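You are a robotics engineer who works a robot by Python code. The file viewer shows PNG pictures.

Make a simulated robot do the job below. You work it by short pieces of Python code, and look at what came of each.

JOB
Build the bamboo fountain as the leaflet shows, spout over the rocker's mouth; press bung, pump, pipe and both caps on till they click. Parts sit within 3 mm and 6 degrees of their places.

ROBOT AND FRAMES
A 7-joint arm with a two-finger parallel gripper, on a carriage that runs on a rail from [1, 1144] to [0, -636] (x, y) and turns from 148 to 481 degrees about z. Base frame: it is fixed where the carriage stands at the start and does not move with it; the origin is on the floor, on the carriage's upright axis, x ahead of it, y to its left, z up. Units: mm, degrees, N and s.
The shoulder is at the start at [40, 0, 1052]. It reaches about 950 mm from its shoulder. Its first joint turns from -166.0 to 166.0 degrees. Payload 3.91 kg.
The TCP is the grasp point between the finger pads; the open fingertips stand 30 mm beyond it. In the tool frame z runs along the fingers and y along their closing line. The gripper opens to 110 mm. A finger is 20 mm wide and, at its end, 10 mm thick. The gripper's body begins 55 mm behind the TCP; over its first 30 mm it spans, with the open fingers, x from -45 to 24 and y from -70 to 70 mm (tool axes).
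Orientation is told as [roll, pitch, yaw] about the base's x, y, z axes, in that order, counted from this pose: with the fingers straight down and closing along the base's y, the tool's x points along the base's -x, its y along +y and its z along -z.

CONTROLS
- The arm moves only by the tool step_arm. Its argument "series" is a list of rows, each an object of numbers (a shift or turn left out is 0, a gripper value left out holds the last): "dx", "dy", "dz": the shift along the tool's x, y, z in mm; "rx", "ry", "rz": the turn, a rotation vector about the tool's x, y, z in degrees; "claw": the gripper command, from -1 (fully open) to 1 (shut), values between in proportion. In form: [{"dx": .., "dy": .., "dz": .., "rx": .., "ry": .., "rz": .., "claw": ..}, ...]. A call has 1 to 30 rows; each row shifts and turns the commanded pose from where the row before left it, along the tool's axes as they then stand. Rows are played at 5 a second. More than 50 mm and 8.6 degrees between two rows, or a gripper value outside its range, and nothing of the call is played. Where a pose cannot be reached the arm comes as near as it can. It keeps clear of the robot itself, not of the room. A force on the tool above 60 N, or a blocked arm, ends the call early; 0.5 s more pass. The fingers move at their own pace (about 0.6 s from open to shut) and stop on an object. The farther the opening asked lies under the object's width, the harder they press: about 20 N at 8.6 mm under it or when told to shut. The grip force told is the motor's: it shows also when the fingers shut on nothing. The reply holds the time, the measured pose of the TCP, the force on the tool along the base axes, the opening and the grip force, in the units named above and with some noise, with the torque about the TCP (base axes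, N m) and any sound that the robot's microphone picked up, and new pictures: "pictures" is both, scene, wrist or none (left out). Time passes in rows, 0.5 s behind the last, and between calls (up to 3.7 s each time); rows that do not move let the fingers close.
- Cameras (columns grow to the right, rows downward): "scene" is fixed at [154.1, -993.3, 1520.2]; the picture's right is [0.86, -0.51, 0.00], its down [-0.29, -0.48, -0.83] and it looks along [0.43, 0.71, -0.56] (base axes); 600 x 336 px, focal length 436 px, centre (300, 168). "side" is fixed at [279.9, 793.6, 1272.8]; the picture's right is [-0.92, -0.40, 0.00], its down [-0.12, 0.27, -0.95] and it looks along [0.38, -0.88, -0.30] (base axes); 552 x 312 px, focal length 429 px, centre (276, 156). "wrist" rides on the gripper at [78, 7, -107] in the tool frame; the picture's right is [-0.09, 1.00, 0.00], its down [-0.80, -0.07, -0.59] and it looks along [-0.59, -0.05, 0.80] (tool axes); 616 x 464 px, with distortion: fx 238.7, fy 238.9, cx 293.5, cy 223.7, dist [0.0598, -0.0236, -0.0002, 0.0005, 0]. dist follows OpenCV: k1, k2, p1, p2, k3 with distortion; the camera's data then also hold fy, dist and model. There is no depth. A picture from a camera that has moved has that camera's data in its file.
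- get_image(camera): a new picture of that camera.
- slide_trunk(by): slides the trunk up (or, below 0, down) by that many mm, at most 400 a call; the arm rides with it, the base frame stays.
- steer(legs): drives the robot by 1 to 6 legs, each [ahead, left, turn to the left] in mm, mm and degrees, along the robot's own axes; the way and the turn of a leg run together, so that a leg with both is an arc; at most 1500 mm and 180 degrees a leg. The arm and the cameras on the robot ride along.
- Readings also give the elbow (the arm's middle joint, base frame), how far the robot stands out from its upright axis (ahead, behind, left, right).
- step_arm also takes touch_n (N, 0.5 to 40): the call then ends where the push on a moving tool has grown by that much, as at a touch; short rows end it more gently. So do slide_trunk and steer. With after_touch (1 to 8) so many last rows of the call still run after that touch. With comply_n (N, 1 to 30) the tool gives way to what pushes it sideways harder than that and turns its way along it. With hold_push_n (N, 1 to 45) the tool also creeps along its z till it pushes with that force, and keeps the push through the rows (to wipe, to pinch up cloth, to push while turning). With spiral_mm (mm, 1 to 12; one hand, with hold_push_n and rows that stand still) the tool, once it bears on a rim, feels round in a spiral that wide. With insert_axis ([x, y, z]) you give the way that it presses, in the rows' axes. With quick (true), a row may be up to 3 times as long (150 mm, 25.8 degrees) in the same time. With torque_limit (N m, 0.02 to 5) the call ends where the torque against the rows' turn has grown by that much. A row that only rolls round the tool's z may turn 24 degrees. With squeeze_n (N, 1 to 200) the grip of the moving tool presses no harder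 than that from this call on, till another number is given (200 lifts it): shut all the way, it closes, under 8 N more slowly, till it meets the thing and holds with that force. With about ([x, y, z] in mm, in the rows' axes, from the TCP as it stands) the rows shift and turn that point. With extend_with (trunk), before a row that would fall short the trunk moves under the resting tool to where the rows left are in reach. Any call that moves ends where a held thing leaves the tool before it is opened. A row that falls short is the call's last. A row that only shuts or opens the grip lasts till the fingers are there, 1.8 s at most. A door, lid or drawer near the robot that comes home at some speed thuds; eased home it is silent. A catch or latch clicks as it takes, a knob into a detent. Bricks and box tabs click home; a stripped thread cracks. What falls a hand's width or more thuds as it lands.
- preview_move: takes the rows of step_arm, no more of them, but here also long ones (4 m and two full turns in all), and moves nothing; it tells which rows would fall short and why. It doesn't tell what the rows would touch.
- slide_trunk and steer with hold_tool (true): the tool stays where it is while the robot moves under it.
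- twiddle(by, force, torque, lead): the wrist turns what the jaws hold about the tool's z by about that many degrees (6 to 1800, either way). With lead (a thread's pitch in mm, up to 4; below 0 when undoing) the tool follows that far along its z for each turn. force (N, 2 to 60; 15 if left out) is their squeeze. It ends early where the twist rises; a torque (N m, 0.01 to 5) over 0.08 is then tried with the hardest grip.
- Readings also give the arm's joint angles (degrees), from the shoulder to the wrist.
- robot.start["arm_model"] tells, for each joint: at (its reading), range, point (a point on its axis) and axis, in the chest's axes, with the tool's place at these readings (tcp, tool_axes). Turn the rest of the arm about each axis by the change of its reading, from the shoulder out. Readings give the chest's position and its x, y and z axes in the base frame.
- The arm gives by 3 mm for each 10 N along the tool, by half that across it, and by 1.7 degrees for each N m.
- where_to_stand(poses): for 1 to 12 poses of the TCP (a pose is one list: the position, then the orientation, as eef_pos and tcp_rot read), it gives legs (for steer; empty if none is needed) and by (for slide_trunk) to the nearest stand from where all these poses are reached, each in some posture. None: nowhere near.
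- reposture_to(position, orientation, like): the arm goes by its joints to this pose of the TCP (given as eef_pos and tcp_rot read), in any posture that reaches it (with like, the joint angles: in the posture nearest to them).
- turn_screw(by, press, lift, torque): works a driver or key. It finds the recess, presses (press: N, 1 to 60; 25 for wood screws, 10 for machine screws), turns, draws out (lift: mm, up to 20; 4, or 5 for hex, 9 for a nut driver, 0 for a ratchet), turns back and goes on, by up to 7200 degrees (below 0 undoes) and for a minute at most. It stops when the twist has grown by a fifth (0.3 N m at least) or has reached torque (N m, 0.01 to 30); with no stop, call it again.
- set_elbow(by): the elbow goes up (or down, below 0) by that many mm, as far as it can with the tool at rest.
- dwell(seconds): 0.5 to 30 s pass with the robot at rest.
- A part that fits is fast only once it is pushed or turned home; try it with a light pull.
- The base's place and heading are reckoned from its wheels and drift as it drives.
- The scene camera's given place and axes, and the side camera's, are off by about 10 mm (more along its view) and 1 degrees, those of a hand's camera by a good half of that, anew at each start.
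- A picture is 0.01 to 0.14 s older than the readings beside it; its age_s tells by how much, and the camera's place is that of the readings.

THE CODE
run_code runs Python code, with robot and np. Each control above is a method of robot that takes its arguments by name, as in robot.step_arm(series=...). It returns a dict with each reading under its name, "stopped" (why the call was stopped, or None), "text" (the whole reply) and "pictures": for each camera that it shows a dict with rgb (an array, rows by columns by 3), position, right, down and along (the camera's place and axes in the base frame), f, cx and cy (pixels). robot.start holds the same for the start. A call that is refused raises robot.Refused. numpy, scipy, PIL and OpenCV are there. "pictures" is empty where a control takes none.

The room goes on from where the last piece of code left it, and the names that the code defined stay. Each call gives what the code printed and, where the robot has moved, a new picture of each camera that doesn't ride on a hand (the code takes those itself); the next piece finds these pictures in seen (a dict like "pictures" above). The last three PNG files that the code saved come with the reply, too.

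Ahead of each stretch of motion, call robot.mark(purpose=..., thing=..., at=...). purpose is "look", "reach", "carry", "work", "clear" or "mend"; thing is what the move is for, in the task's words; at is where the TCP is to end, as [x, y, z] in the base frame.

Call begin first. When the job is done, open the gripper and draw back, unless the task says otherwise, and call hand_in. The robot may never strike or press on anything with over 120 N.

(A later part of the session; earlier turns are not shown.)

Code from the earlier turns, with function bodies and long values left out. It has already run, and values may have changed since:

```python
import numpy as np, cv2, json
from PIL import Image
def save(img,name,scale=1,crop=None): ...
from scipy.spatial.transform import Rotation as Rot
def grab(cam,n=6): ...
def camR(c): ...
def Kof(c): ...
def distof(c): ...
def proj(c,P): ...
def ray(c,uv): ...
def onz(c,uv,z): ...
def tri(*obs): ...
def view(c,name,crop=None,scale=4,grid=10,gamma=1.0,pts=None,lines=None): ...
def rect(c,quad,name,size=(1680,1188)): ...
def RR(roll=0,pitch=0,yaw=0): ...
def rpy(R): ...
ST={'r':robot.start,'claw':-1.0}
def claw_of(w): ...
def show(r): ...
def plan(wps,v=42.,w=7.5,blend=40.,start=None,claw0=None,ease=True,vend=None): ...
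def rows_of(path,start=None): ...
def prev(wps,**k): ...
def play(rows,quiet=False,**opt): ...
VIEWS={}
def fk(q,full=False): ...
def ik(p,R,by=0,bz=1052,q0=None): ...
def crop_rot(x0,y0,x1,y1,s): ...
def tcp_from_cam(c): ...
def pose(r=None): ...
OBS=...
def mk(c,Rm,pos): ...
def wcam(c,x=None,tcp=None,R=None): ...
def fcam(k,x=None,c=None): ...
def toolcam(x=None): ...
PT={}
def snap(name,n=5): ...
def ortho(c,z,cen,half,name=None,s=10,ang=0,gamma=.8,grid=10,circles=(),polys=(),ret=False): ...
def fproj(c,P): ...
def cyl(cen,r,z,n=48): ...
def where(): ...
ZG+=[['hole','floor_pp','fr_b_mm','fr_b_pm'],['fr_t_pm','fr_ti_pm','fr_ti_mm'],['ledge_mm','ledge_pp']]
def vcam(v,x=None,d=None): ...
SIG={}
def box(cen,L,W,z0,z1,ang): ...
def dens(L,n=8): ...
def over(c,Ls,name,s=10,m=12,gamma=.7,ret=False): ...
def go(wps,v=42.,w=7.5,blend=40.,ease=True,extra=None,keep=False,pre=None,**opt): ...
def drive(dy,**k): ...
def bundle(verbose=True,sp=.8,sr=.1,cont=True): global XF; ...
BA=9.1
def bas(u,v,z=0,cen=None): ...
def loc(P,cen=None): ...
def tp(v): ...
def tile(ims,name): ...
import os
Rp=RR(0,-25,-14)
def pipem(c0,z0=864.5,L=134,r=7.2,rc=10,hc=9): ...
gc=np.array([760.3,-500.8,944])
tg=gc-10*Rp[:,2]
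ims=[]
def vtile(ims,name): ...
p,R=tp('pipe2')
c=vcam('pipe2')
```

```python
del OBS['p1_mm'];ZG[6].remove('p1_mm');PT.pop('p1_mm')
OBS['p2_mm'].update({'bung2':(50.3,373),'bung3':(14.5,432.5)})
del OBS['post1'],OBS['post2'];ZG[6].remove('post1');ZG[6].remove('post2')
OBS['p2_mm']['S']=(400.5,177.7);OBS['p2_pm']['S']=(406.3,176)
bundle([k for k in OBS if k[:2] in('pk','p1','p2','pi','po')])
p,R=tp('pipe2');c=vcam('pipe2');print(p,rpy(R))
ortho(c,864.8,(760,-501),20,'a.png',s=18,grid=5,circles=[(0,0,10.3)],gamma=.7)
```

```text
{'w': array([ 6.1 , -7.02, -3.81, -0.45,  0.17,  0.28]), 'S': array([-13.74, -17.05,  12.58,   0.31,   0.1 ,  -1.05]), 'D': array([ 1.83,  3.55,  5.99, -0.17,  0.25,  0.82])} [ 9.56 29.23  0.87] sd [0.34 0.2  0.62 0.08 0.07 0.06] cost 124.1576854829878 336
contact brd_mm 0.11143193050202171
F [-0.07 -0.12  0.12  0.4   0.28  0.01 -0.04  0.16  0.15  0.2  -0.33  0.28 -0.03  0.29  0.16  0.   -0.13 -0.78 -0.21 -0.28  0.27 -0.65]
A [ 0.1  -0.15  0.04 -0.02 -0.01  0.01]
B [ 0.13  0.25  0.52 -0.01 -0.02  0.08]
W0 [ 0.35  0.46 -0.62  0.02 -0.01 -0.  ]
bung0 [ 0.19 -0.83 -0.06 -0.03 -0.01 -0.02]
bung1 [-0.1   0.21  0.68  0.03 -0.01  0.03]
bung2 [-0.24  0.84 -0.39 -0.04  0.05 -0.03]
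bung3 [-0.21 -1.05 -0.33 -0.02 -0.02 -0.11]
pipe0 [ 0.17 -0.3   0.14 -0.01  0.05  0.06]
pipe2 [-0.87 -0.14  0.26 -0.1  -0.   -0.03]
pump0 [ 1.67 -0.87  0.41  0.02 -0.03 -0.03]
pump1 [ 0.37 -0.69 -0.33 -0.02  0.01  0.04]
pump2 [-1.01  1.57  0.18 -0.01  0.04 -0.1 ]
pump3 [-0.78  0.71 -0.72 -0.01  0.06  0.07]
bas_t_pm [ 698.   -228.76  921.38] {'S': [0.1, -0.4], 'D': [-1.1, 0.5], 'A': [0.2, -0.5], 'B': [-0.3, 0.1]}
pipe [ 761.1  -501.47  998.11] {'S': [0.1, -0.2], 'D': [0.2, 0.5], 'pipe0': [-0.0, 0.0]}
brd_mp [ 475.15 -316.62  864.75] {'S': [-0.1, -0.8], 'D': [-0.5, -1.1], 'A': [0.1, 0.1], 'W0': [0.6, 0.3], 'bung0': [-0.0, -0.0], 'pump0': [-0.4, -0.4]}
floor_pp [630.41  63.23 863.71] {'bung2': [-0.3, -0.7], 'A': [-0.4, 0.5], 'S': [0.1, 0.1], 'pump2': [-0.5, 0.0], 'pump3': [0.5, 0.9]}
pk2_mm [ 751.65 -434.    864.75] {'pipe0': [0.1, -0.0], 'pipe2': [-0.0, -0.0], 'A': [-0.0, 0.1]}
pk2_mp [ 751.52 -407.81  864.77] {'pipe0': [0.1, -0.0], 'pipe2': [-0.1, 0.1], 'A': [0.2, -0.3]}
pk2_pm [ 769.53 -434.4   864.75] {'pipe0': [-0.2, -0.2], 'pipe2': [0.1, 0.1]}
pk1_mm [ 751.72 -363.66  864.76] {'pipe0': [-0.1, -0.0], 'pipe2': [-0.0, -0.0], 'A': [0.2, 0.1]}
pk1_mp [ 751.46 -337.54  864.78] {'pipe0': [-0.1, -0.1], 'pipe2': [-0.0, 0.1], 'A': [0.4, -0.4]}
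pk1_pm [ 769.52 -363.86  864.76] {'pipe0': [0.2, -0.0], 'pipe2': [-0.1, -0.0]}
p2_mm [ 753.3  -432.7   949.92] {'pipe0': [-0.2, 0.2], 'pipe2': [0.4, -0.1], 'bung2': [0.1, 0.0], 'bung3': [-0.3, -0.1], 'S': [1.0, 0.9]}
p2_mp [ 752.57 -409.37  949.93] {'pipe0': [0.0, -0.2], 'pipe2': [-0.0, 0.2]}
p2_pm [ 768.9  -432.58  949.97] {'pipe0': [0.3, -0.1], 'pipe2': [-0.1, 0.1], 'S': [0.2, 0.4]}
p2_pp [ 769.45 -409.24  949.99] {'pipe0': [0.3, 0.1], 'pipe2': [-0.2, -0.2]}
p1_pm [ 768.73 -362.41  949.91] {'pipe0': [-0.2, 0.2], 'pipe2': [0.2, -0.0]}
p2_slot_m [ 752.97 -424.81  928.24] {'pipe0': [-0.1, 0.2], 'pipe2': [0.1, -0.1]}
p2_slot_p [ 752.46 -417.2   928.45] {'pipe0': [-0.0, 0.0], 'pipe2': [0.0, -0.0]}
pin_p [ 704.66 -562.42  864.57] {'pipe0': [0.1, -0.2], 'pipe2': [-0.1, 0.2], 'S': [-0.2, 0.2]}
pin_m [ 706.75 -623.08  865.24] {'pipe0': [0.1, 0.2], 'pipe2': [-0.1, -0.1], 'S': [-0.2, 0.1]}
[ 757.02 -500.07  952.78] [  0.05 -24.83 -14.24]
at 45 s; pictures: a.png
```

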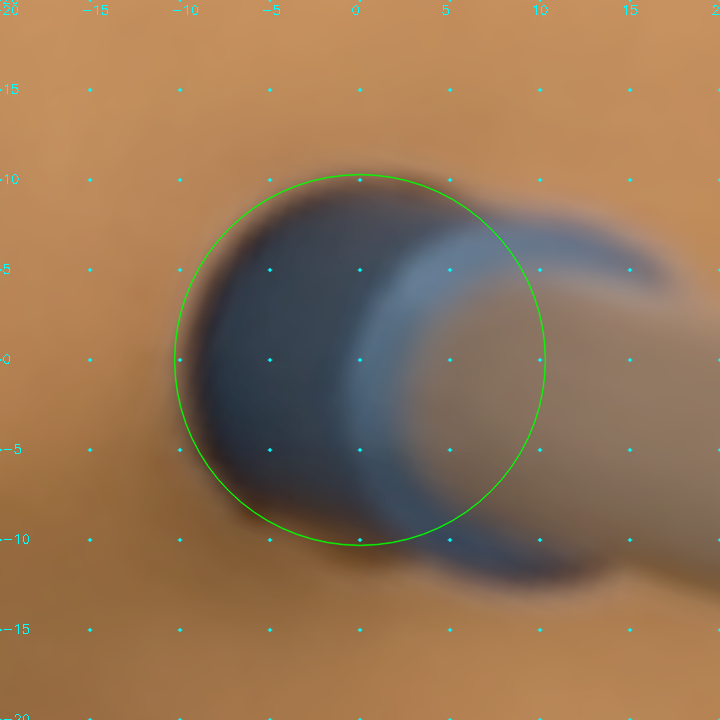

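```python
pg,Rg=tp('pipe2')
PIPE_pt=Rg.T@(np.array([760.9,-501.0,864.8])-pg);PIPE_up=Rg.T@np.array([0,0,1.])
print(PIPE_pt,PIPE_up)
def Rz(a): return Rot.from_euler('z',a,degrees=True).as_matrix()
Rq=Rz(29.2)@Rg
p,R=pose()
NOZ=np.array([556.5,21.9,908.7])
hv=NOZ+[0,0,36]-Rq@PIPE_pt
robot.mark(purpose='carry',thing='pipe',at=list(hv-[0,0,40]))
r=go([(p+[0,0,95],R),((p[0]-50,p[1]+50,1072),Rz(3)@R),(hv+[0,0,35],Rq),(hv,Rq)],blend=40);p,R=where()
c=snap('pipe3');view(c,'a.png',None,2.5,grid=20,gamma=.8)
a=p+R@PIPE_pt
L=[cyl(a,9.5,a[2]+dz) for dz in (10,0,-10)]+[cyl(NOZ,4,NOZ[2]),cyl(NOZ,5,895.3)]+box(NOZ,38,46,865.4,893.3,BA)[:2]
over(c,L,'b.png',s=9,gamma=.6)
```

```text
[33.32 -0.02 81.53] [-0.42  0.   -0.91]
stopped: None | eef_pos=[549.6, 22.0, 1031.4] tcp_rot=[-0.1, -25.2, 15.2] contact_force=[-0.1, -0.5, -1.0] ft_torque=[0.04, -0.01, 0.02] grip_width=12.9 grip_force=20.6 joint angles=[-8.1, 29.2, 35.9, 97.4, -41.5, 40.9, 49.6] robot x, y, heading=[-1.0, -294.8, 0.1]
   > joints allow a turn about the tool's z of: [200.0, -240.0]
TCP [ 550.34   22.34 1030.3 ] [ -0.17 -25.07  15.34]
at 49 s; pictures: scene, side, a.png, b.png
```

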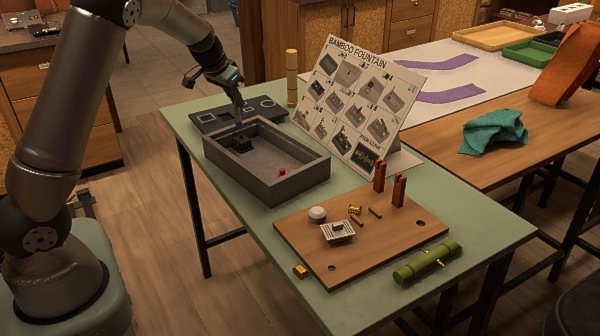

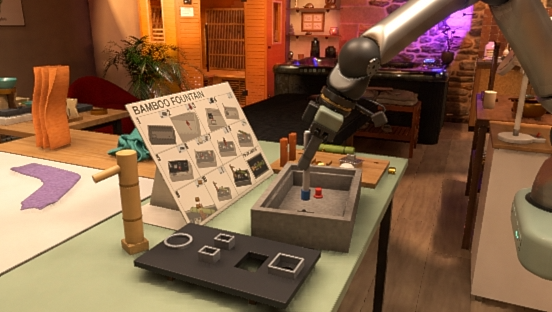

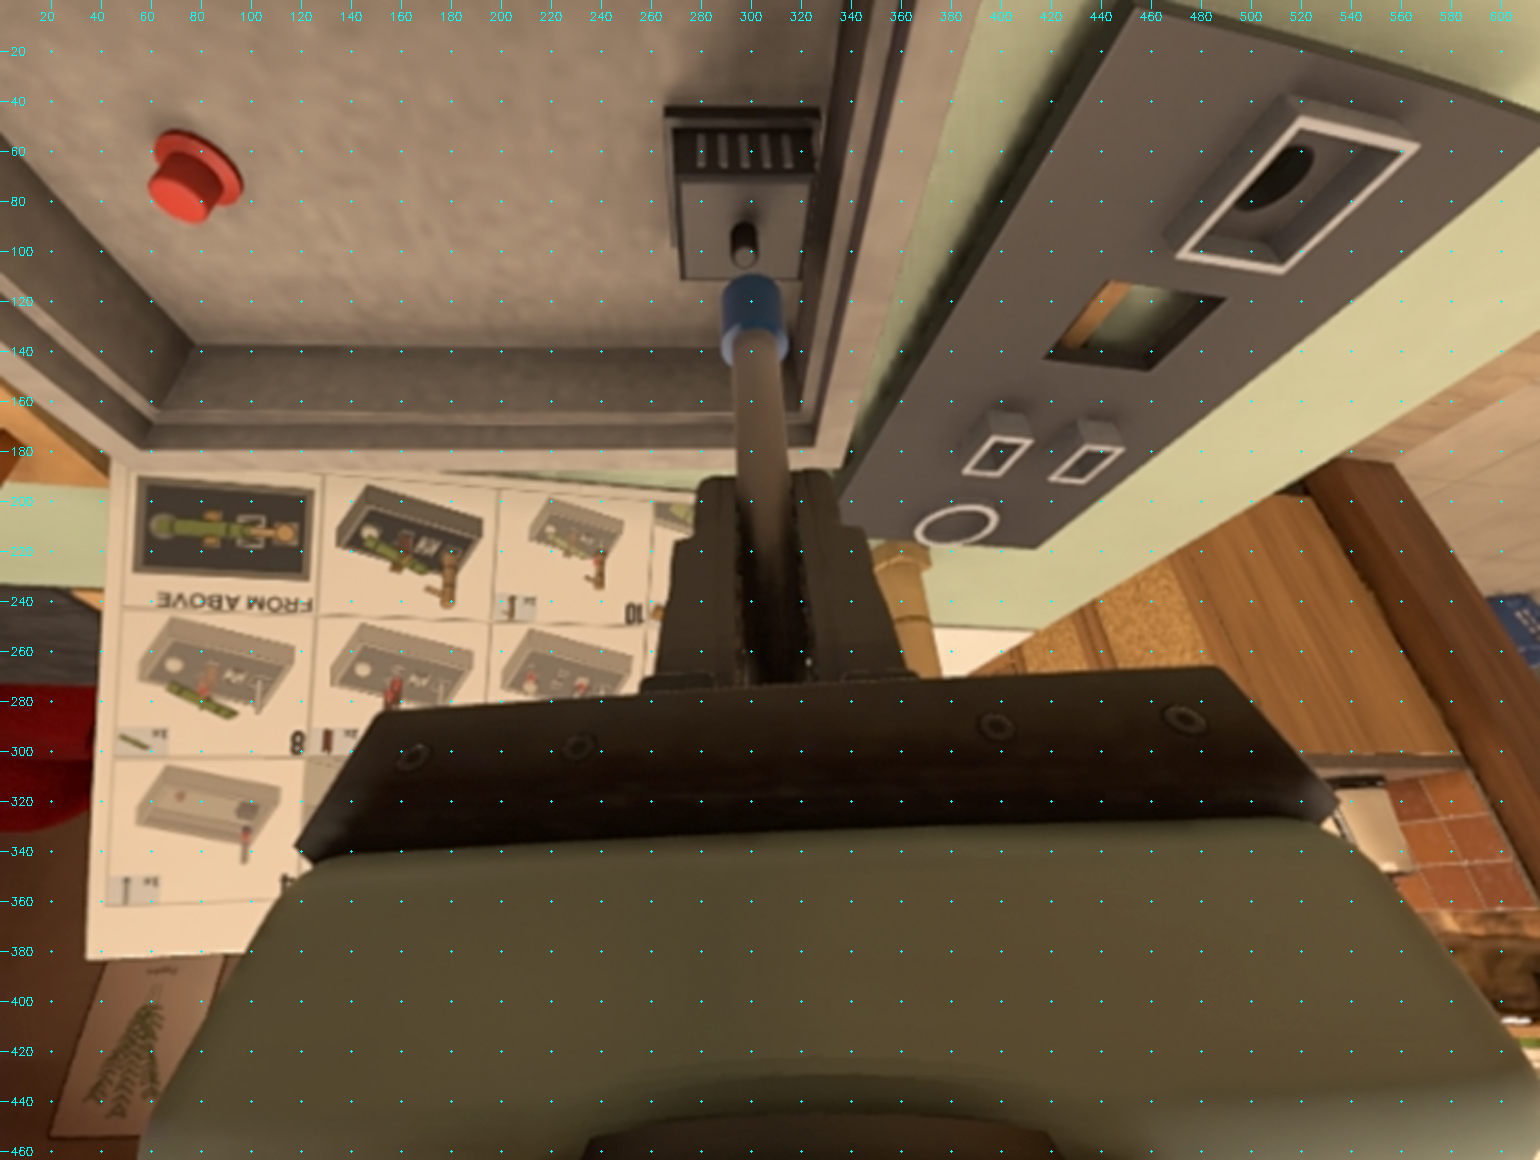

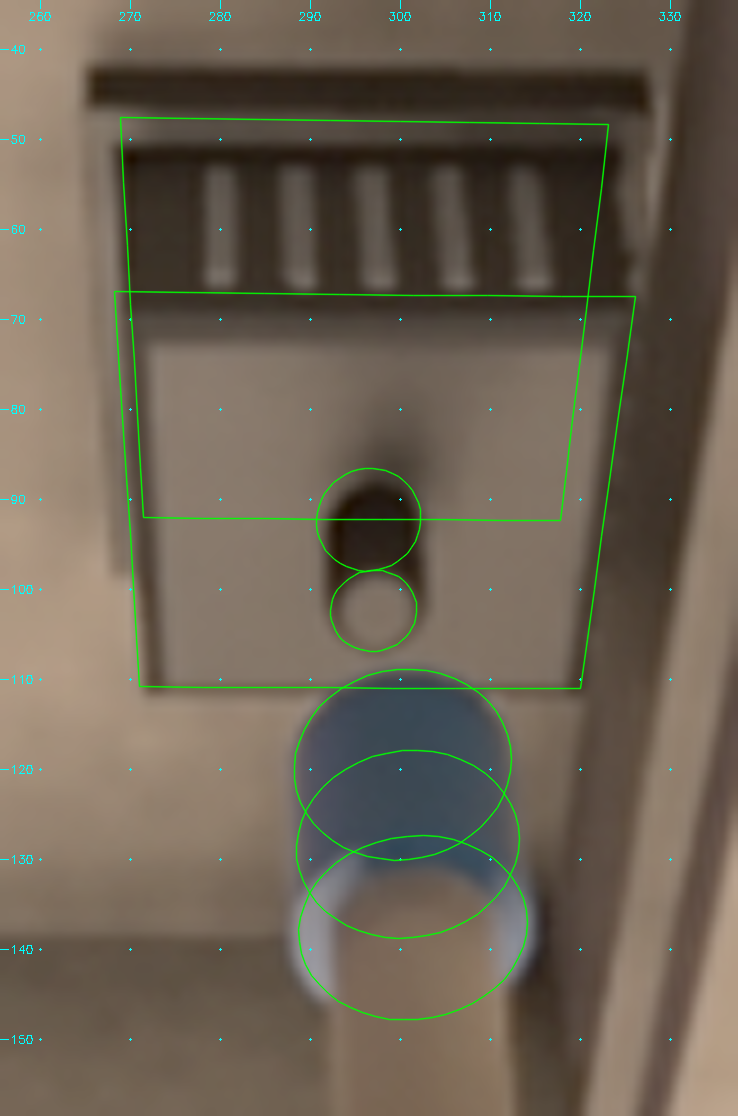

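```python
view(c,'a.png',(300,135,470,230),9,gamma=.7)
view(c,'b.png',(400,0,616,160),7,gamma=.7)
view(c,'c.png',(30,40,130,200),7,gamma=.7)
```

```text
at 49 s; pictures: a.png, b.png, c.png
```

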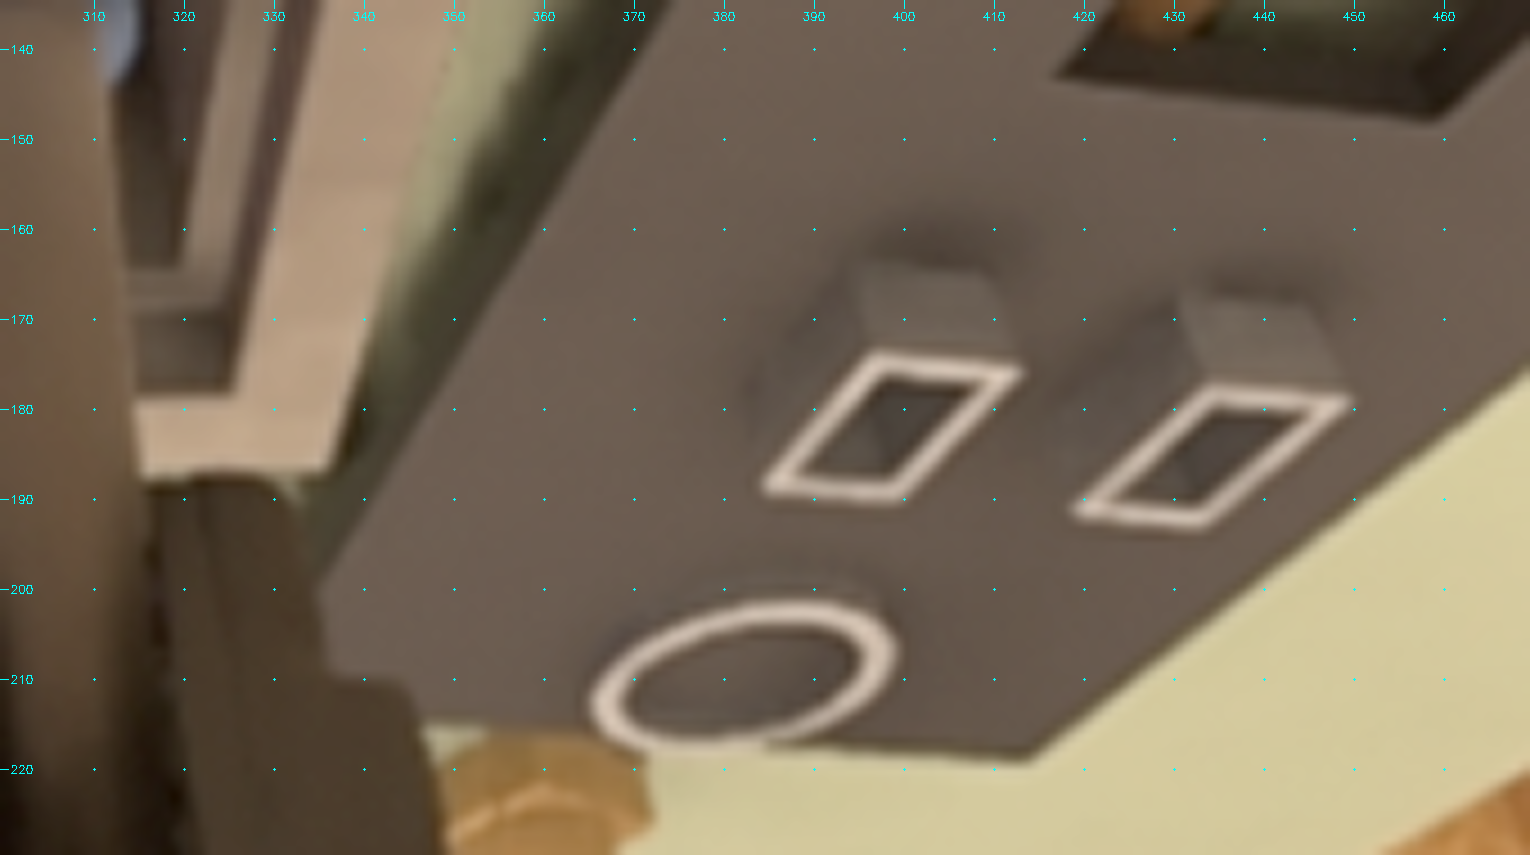

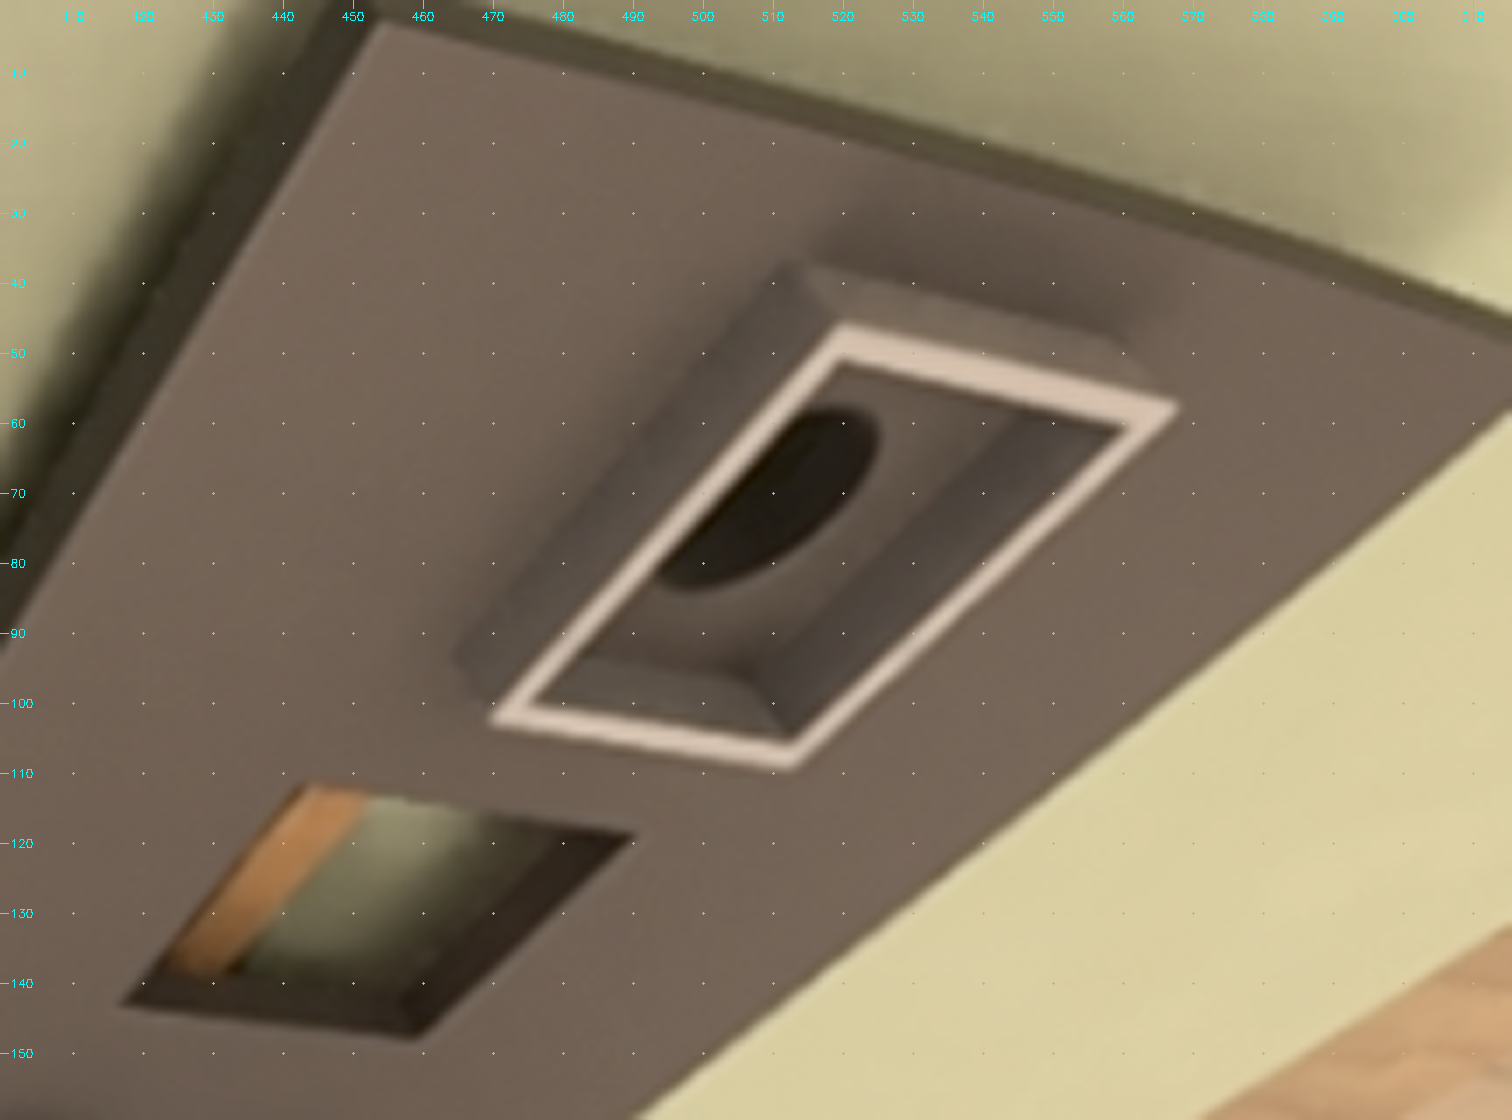

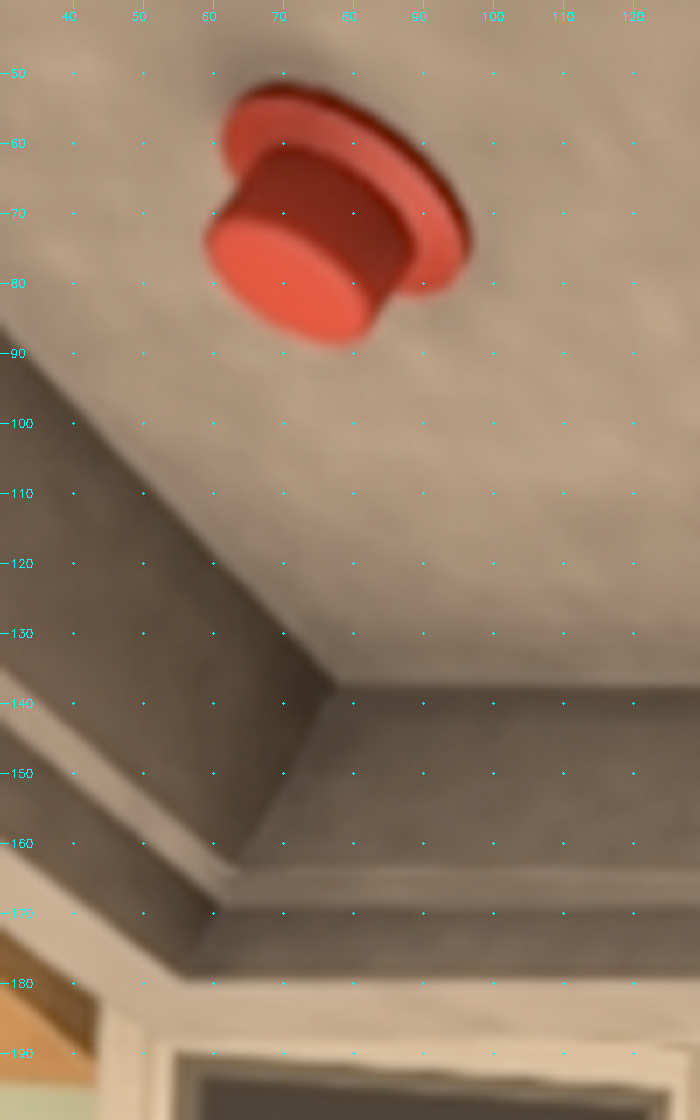

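```python
v='pipe3'
for k,uv in {'bas_t_pp':(335.7,187),'rim_in_pp':(325.3,178.5),'ledge_pp':(319.3,164.2),'lid_pp':(414,219.5),'lid_mm':(453.7,2.3),'sock2':(398.3,182),'sock1':(434,185.3),'ring':(381.8,210),'sq':(516.3,80),'fr_b_mm':(265.2,42),'fr_ti_mm':(268.2,50.6)}.items(): OBS[k][v]=uv
OBS['rim_in_pm']={v:(55.3,179.2),'S':(322.3,156),'D':(291,164)};ZG[0].append('rim_in_pm')
OBS['floor_pm']={v:(77.5,137.3),'D':(293,185)};ZG[7].append('floor_pm')
OBS['noz']={v:(297.4,102.8),'pump3':(307.6,226)}
OBS['sq_mm']={v:(519.3,45.5),'W0':(584,261.3),'D':(303.7,258.2)}
OBS['sq_mp']={v:(568.5,57.5),'W0':(606.5,260.5),'D':(294.5,272.7)}
OBS['sq_pp']={v:(513,109.7),'W0':(594.5,276),'D':(267.7,266.7)}
OBS['sq_pm']={v:(469,102.7),'W0':(571.7,277),'D':(278.5,252.5)};ZG.append(['sq_mm','sq_mp','sq_pp','sq_pm','sq'])
OBS['op_mm']={v:(443.3,111.3),'D':(268.5,256),'W0':(559,278.3)}
OBS['op_mp']={v:(490.5,118.5),'D':(254.5,272),'S':(217,114.7)}
OBS['op_pp']={v:(459,148.3),'D':(234,266),'W0':(575,288.3),'S':(228,111.3)}
OBS['op_pm']={v:(416,143),'D':(249,251),'W0':(550.5,289.3),'S':(235,118)};ZG[2]+=['op_mm','op_mp','op_pp','op_pm']
SIG[v]=np.array([1.5,2,1,.1,.1,.15])
bundle(['noz','sq','sq_mm','sq_mp','sq_pp','sq_pm','op_mm','op_mp','op_pp','op_pm','sock1','sock2','ring','lid_mm','lid_mp','lid_pp','lid_pm','rim_in_pm','rim_in_pp','rim_in_mp','rim_in_mm'])
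p,R=tp(v);a=p+R@PIPE_pt;up=R@PIPE_up;print('pipe bottom',a-10*up,up,'noz',PT['noz'])
print(onz(vcam(v),(297.4,102.8),908.6))
```

```text
{'w': array([ 6.13, -7.02, -3.87, -0.44,  0.17,  0.28]), 'S': array([-14.01, -16.89,  13.57,   0.36,   0.09,  -1.01]), 'D': array([ 0.77,  2.46,  4.62, -0.23,  0.3 ,  0.77])} [ 9.56 29.14  0.87] sd [0.33 0.2  0.61 0.08 0.07 0.06] cost 158.66394525624685 402
contact brd_mm 0.12318306285976632
F [-0.08 -0.12  0.12  0.4   0.28  0.01 -0.04  0.15  0.15  0.2  -0.33  0.28 -0.03  0.29  0.16  0.   -0.13 -0.79 -0.22 -0.28  0.27 -0.65]
A [ 0.12 -0.18 -0.01 -0.02  0.01  0.01]
B [ 0.12  0.19  0.34 -0.02 -0.02  0.08]
W0 [ 0.34  0.7  -0.5  -0.05  0.04  0.01]
bung0 [ 0.14 -0.83 -0.14 -0.03 -0.01 -0.01]
bung1 [-0.18  0.21  0.59  0.03 -0.    0.03]
bung2 [-0.16  0.95 -0.55 -0.05  0.06 -0.04]
bung3 [-0.12 -0.92 -0.44 -0.02 -0.03 -0.12]
pipe0 [ 0.21 -0.37  0.16 -0.02  0.05  0.08]
pipe2 [-0.81 -0.21  0.24 -0.11  0.   -0.01]
pipe3 [-0.2  -1.03  1.19  0.13 -0.06 -0.01]
pump0 [ 1.64 -0.94  0.37  0.01 -0.02 -0.02]
pump1 [ 0.34 -0.77 -0.39 -0.02  0.01  0.05]
pump2 [-1.05  1.33  0.04 -0.01  0.04 -0.09]
pump3 [-0.77  0.51 -0.7  -0.03  0.09  0.09]
bas_t_pm [ 698.03 -228.84  921.17] {'S': [0.2, -0.4], 'D': [-1.2, 0.6], 'A': [0.1, -0.6], 'B': [-0.2, 0.1]}
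lid_mp [486.06 286.64 879.7 ] {'S': [0.2, -0.3], 'D': [0.1, 0.0]}
lid_pp [772.95 288.46 879.69] {'S': [-0.0, 0.0], 'D': [0.1, -0.0], 'W0': [-0.2, 0.5], 'pipe3': [0.2, -0.1]}
lid_pm [772.77 120.63 879.73] {'S': [-0.0, -0.1], 'D': [-0.6, -0.2], 'A': [0.3, 0.2], 'B': [-0.0, -0.2], 'bung2': [0.1, 0.0], 'pump2': [0.1, -0.0], 'pump3': [0.0, -0.4]}
lid_mm [486.02 120.54 879.68] {'D': [0.0, -0.2], 'W0': [0.3, 0.1], 'pipe3': [-0.1, -0.0]}
ring [740.8  205.   886.02] {'S': [0.3, 0.1], 'D': [0.1, 0.0], 'pipe3': [0.1, 0.1]}
sq [519.39 204.72 894.02] {'S': [0.0, 0.3], 'D': [0.6, -0.0], 'W0': [0.2, -0.1], 'pipe3': [0.0, 0.3]}
sock1 [655.24 231.2  897.9 ] {'S': [-0.2, 0.2], 'D': [0.1, 0.5], 'W0': [0.0, 0.1], 'pipe3': [-0.1, 0.2]}
sock2 [655.25 179.08 897.85] {'S': [0.3, 0.0], 'D': [0.4, 0.1], 'W0': [0.0, 0.1], 'pipe3': [0.1, 0.2]}
brd_mp [ 475.15 -316.63  864.68] {'S': [-0.1, -0.9], 'D': [-0.5, -1.1], 'A': [0.1, 0.1], 'W0': [0.6, 0.4], 'bung0': [-0.0, -0.0], 'pump0': [-0.4, -0.4]}
rim_in_mm [ 513.46 -243.43  921.17] {'bung2': [0.4, -0.0], 'bung3': [-0.2, 0.0], 'A': [-0.3, -0.1]}
floor_pp [630.22  62.71 864.09] {'bung2': [-0.3, -0.7], 'A': [-0.4, 0.5], 'S': [0.1, -0.1], 'pump2': [-0.6, 0.0], 'pump3': [0.6, 0.9]}
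rim_in_pp [634.81  69.07 921.15] {'pump2': [0.2, -0.1], 'S': [-0.5, -0.6], 'D': [-0.6, 0.3], 'pipe3': [-0.3, 0.2]}
rim_in_mp [467.73  42.06 921.14] {'pump2': [-0.1, 0.0], 'W0': [-0.1, -0.1], 'S': [-0.2, -0.1], 'D': [0.0, -0.2]}
p2_mm [ 753.39 -432.73  949.91] {'pipe0': [-0.2, 0.2], 'pipe2': [0.4, -0.1], 'bung2': [0.1, 0.0], 'bung3': [-0.3, -0.1], 'S': [1.0, 0.9]}
rim_in_pm [ 680.57 -216.25  921.09] {'pipe3': [-0.0, 0.2], 'S': [-0.1, -0.3], 'D': [0.4, -0.2]}
noz [556.67  21.35 909.71] {'pipe3': [-0.2, -0.2], 'pump3': [-0.1, 0.2]}
sq_mm [496.49 180.76 894.05] {'pipe3': [-0.0, 0.0], 'W0': [0.1, 0.6], 'D': [0.3, 0.3]}
sq_mp [496.23 228.49 894.08] {'pipe3': [-0.1, -0.3], 'W0': [0.3, -0.1], 'D': [-0.6, -0.2]}
sq_pp [543.62 229.55 894.07] {'pipe3': [0.2, -0.1], 'W0': [-0.4, -0.6], 'D': [-0.7, -0.5]}
sq_pm [543.75 181.22 894.07] {'pipe3': [-0.2, 0.1], 'W0': [0.3, -0.3], 'D': [0.1, 0.2]}
op_mm [564.17 176.65 879.68] {'pipe3': [-0.2, 0.4], 'D': [0.6, 0.2], 'W0': [0.5, -0.3]}
op_mp [564.53 233.22 879.67] {'pipe3': [-0.0, 0.3], 'D': [0.2, -0.1], 'S': [-0.6, -0.1]}
op_pp [605.48 232.46 879.79] {'pipe3': [0.2, -0.2], 'D': [-0.4, 0.1], 'W0': [-0.6, -0.1], 'S': [0.0, 0.3]}
op_pm [605.44 175.58 879.73] {'pipe3': [0.3, -0.0], 'D': [-0.1, -0.1], 'W0': [-0.5, 0.0], 'S': [0.1, 0.3]}
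pipe bottom [554.57  22.41 933.54] [-0.01 -0.    1.  ] noz [556.67  21.35 909.71]
[557.59  21.76 908.6 ]
at 49 s; pictures: none, as the robot has not moved
```

```python
NOZ=np.array([556.9,21.5,909.3]);PB=PIPE_pt-10*PIPE_up
ST['cmd']=tp('pipe3');t0=NOZ-Rq@PB
r=go([(t0+[0,0,3],Rq)],v=10,keep=True)
r=go([(t0+[0,0,-7],Rq)],v=2,ease=False,keep=True,touch_n=4);q,R=where();print('bottom',q+R@PB)
c=snap('pipe4');view(c,'a.png',(250,70,350,170),9,gamma=.6)
```

```text
stopped: None | eef_pos=[551.5, 18.8, 1010.3] tcp_rot=[0.2, -24.7, 14.9] contact_force=[-0.3, -0.6, 0.0] ft_torque=[0.03, 0.03, 0.0] grip_width=12.9 grip_force=19.9 joint angles=[-8.8, 30.7, 34.5, 98.4, -42.6, 38.7, 50.9] robot x, y, heading=[-1.0, -294.7, 0.1]
   > joints allow a turn about the tool's z of: [200.0, -240.0]
stopped: stopped in row 5: the force on the tool changed by as much as was asked; the commanded pose now lies on the row's line, as far along as the tool got | eef_pos=[553.3, 19.3, 1002.6] tcp_rot=[0.3, -25.2, 15.0] contact_force=[1.6, 1.8, 1.0] ft_torque=[0.14, -0.14, 0.04] grip_width=12.9 grip_force=19.8 joint angles=[-9.5, 31.0, 33.5, 99.0, -43.7, 37.3, 52.1] robot x, y, heading=[-1.0, -294.7, 0.1]
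   > joints allow a turn about the tool's z of: [200.0, -240.0]
   > stopped in row 5: the force on the tool changed by as much as was asked; the commanded pose now lies on the row's line, as far along as the tool got
TCP [ 553.61   19.09 1003.49] [  0.28 -25.19  14.99]
bottom [557.96  20.69 905.54]
at 51 s; pictures: scene, side, a.png
```

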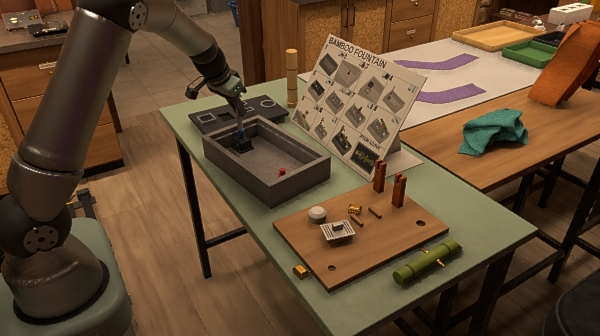

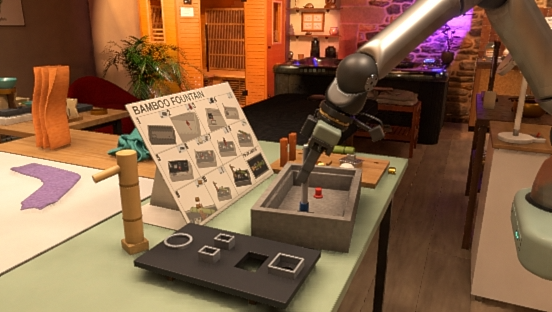

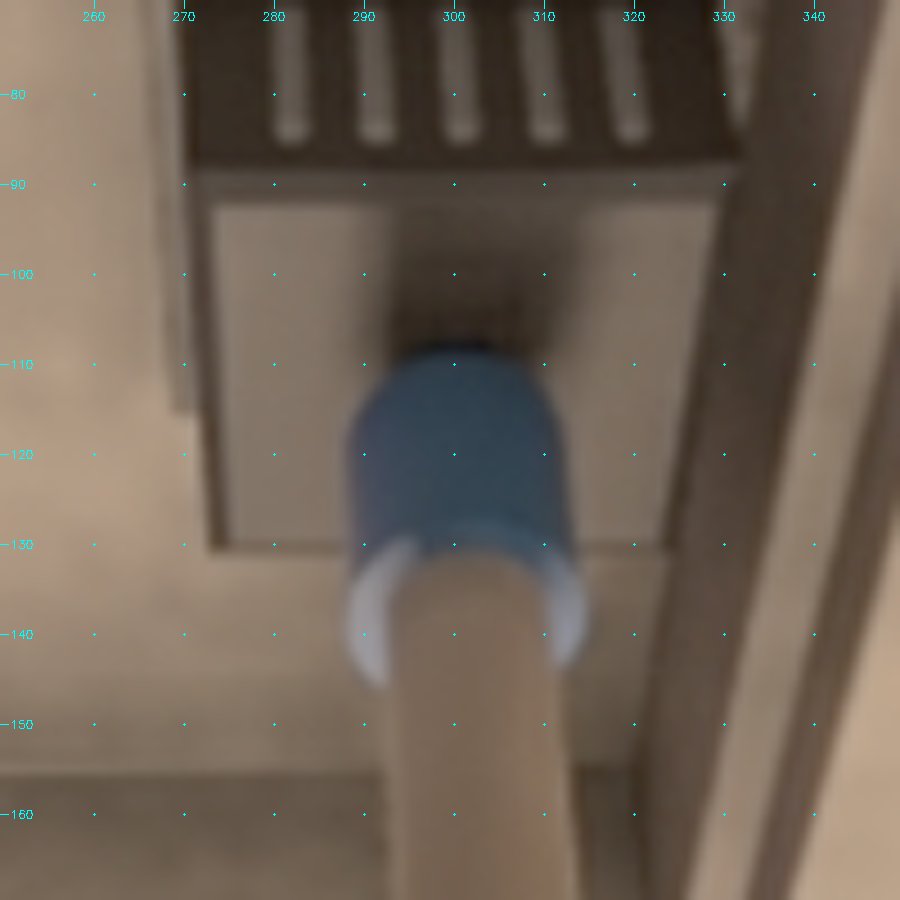

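```python
def rel(d,R=None,**k):
    R=pose()[1] if R is None else R; t=R.T@np.array(d,float); return dict(dx=float(t[0]),dy=float(t[1]),dz=float(t[2]),**k)
robot.mark(purpose='work',thing='pipe',at=list(q+[0,0,-10]))
rows=[rel([.3,.4,-1],R),rel([.3,.4,-1.5],R)]+[rel([0,0,-1.6],R)]*14
r=play(rows,touch_n=24);q,R=where();print('bottom',q+R@PB)
c=snap('pipe5');view(c,'a.png',(250,70,350,200),8,gamma=.6)
```

```text
stopped: stopped in row 15: the force on the tool changed by as much as was asked; the commanded pose now lies on the row's line, as far along as the tool got | eef_pos=[553.4, 22.1, 994.8] tcp_rot=[0.0, -25.0, 15.0] contact_force=[0.9, 0.3, 1.4] ft_torque=[0.04, -0.12, -0.01] grip_width=12.9 grip_force=19.8 joint angles=[-10.5, 31.8, 32.4, 99.1, -44.4, 36.7, 52.9] robot x, y, heading=[-1.0, -294.7, 0.1]
   > joints allow a turn about the tool's z of: [200.0, -240.0]
   > heard: snap, pop
   > stopped in row 15: the force on the tool changed by as much as was asked; the commanded pose now lies on the row's line, as far along as the tool got
TCP [554.19  22.34 993.57] [  0.14 -24.98  15.12]
bottom [558.24  23.63 895.6 ]
at 55 s; pictures: scene, side, a.png
```

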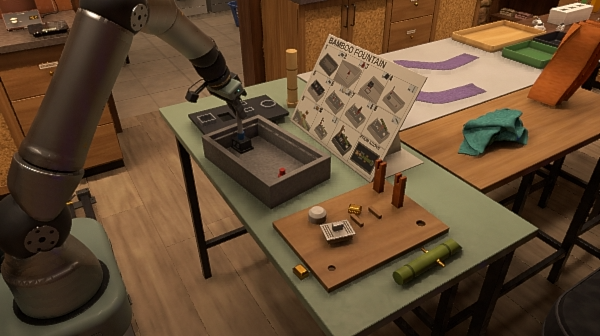

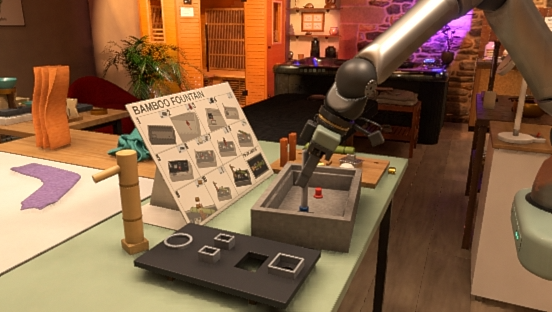

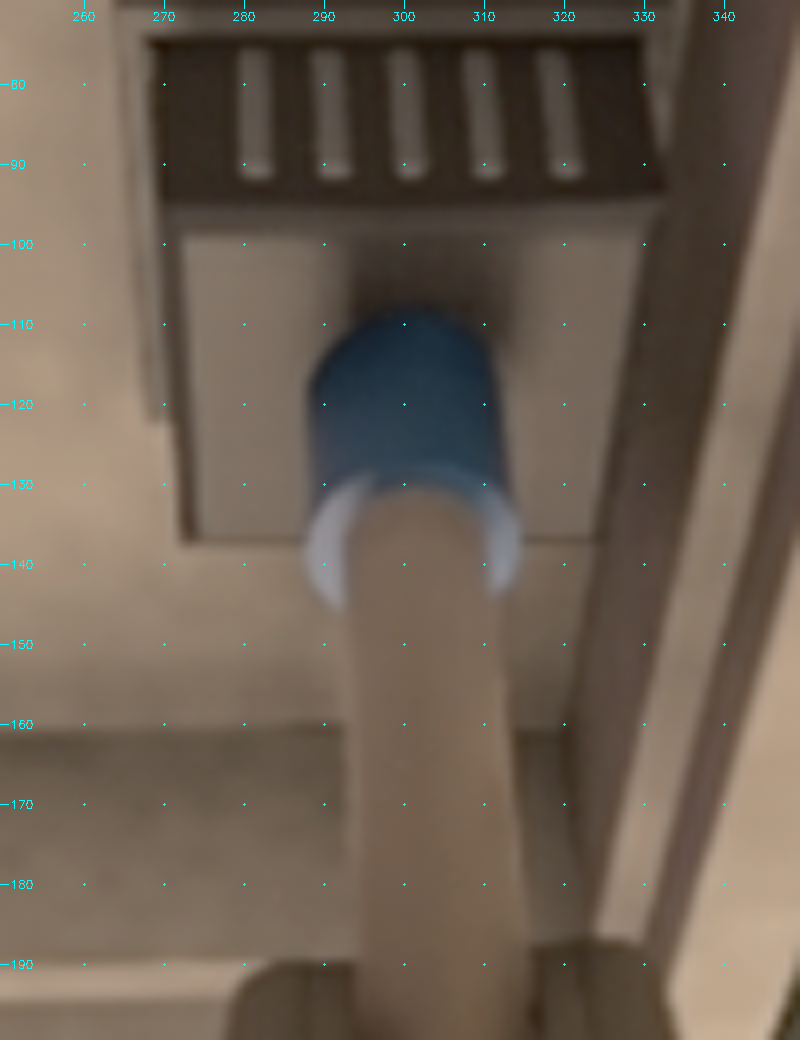

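```python
r=play([rel([0,0,-0+1.3],R),rel([0,0,1.3],R),{},{}]);q,R=where();print('bottom',q+R@PB)
c=snap('pipe6');view(c,'a.png',(250,50,350,200),7,gamma=.6)
```

```text
stopped: None | eef_pos=[552.9, 21.3, 996.8] tcp_rot=[-0.1, -25.1, 14.9] contact_force=[1.6, 0.9, -0.8] ft_torque=[-0.01, -0.18, -0.03] grip_width=12.9 grip_force=20.4 joint angles=[-10.5, 31.5, 32.4, 99.2, -44.4, 36.7, 52.9] robot x, y, heading=[-1.0, -294.8, 0.1]
   > mean force: [1.72, 0.09, -0.79]
   > joints allow a turn about the tool's z of: [200.0, -240.0]
TCP [553.21  19.47 995.78] [  0.01 -25.07  14.99]
bottom [557.47  20.59 897.82]
at 56 s; pictures: scene, side, a.png
```

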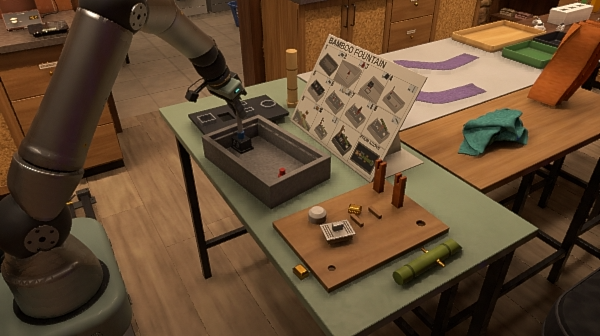

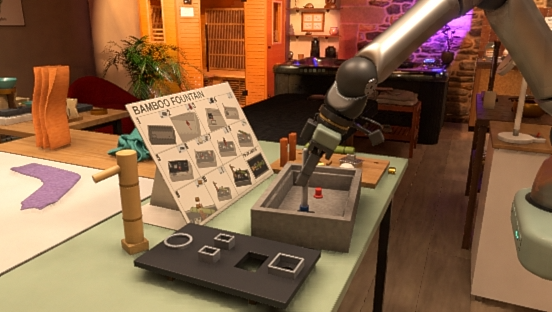

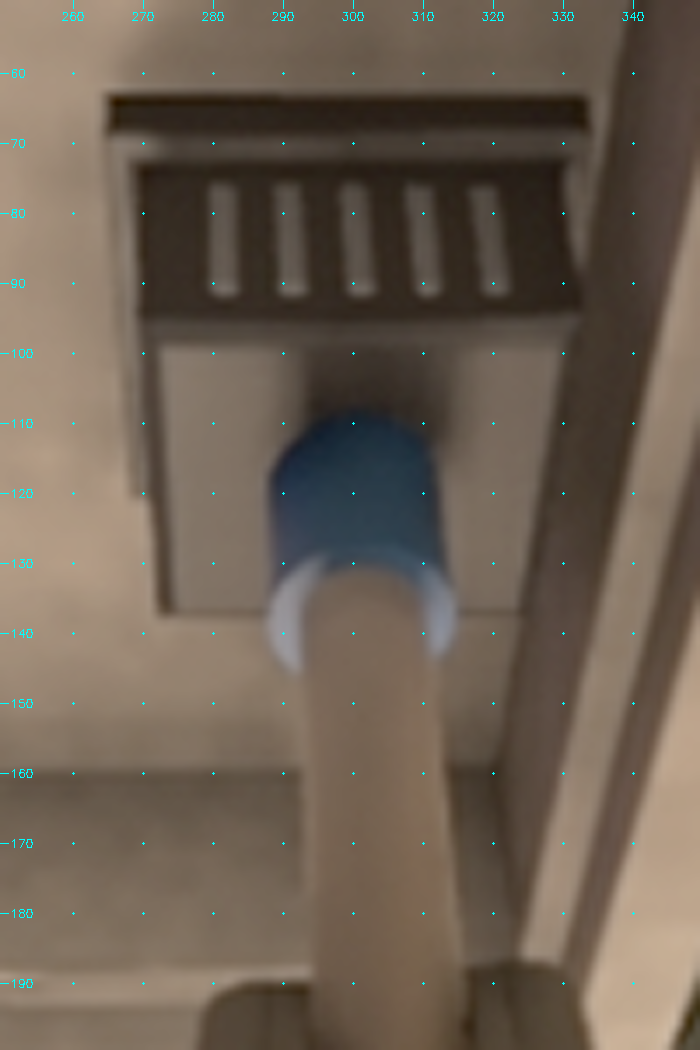

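```python
robot.mark(purpose='mend',thing='pump with pipe',at=list(q+[1.3,0,10]))
r=play([rel([.6,0,2],R),rel([.6,0,4],R),rel([.1,0,4],R),{},{}]);q,R=where();print('bottom',q+R@PB)
c=snap('pipe7');view(c,'a.png',(250,40,350,150),10,gamma=.55)
view(c,'b.png',None,2.5,grid=20,gamma=.8)
```

```text
stopped: None | eef_pos=[554.4, 21.0, 1006.1] tcp_rot=[0.1, -24.9, 14.9] contact_force=[0.0, -0.2, -0.7] ft_torque=[-0.01, 0.01, -0.02] grip_width=12.9 grip_force=19.6 joint angles=[-9.8, 31.1, 33.3, 98.2, -42.9, 38.1, 51.2] robot x, y, heading=[-1.0, -294.8, 0.1]
   > mean force: [-0.1, 0.35, -1.39]
   > joints allow a turn about the tool's z of: [200.0, -240.0]
TCP [ 554.07   20.37 1005.68] [  0.16 -24.88  15.13]
bottom [557.95  21.65 907.7 ]
at 57 s; pictures: scene, side, a.png, b.png
```

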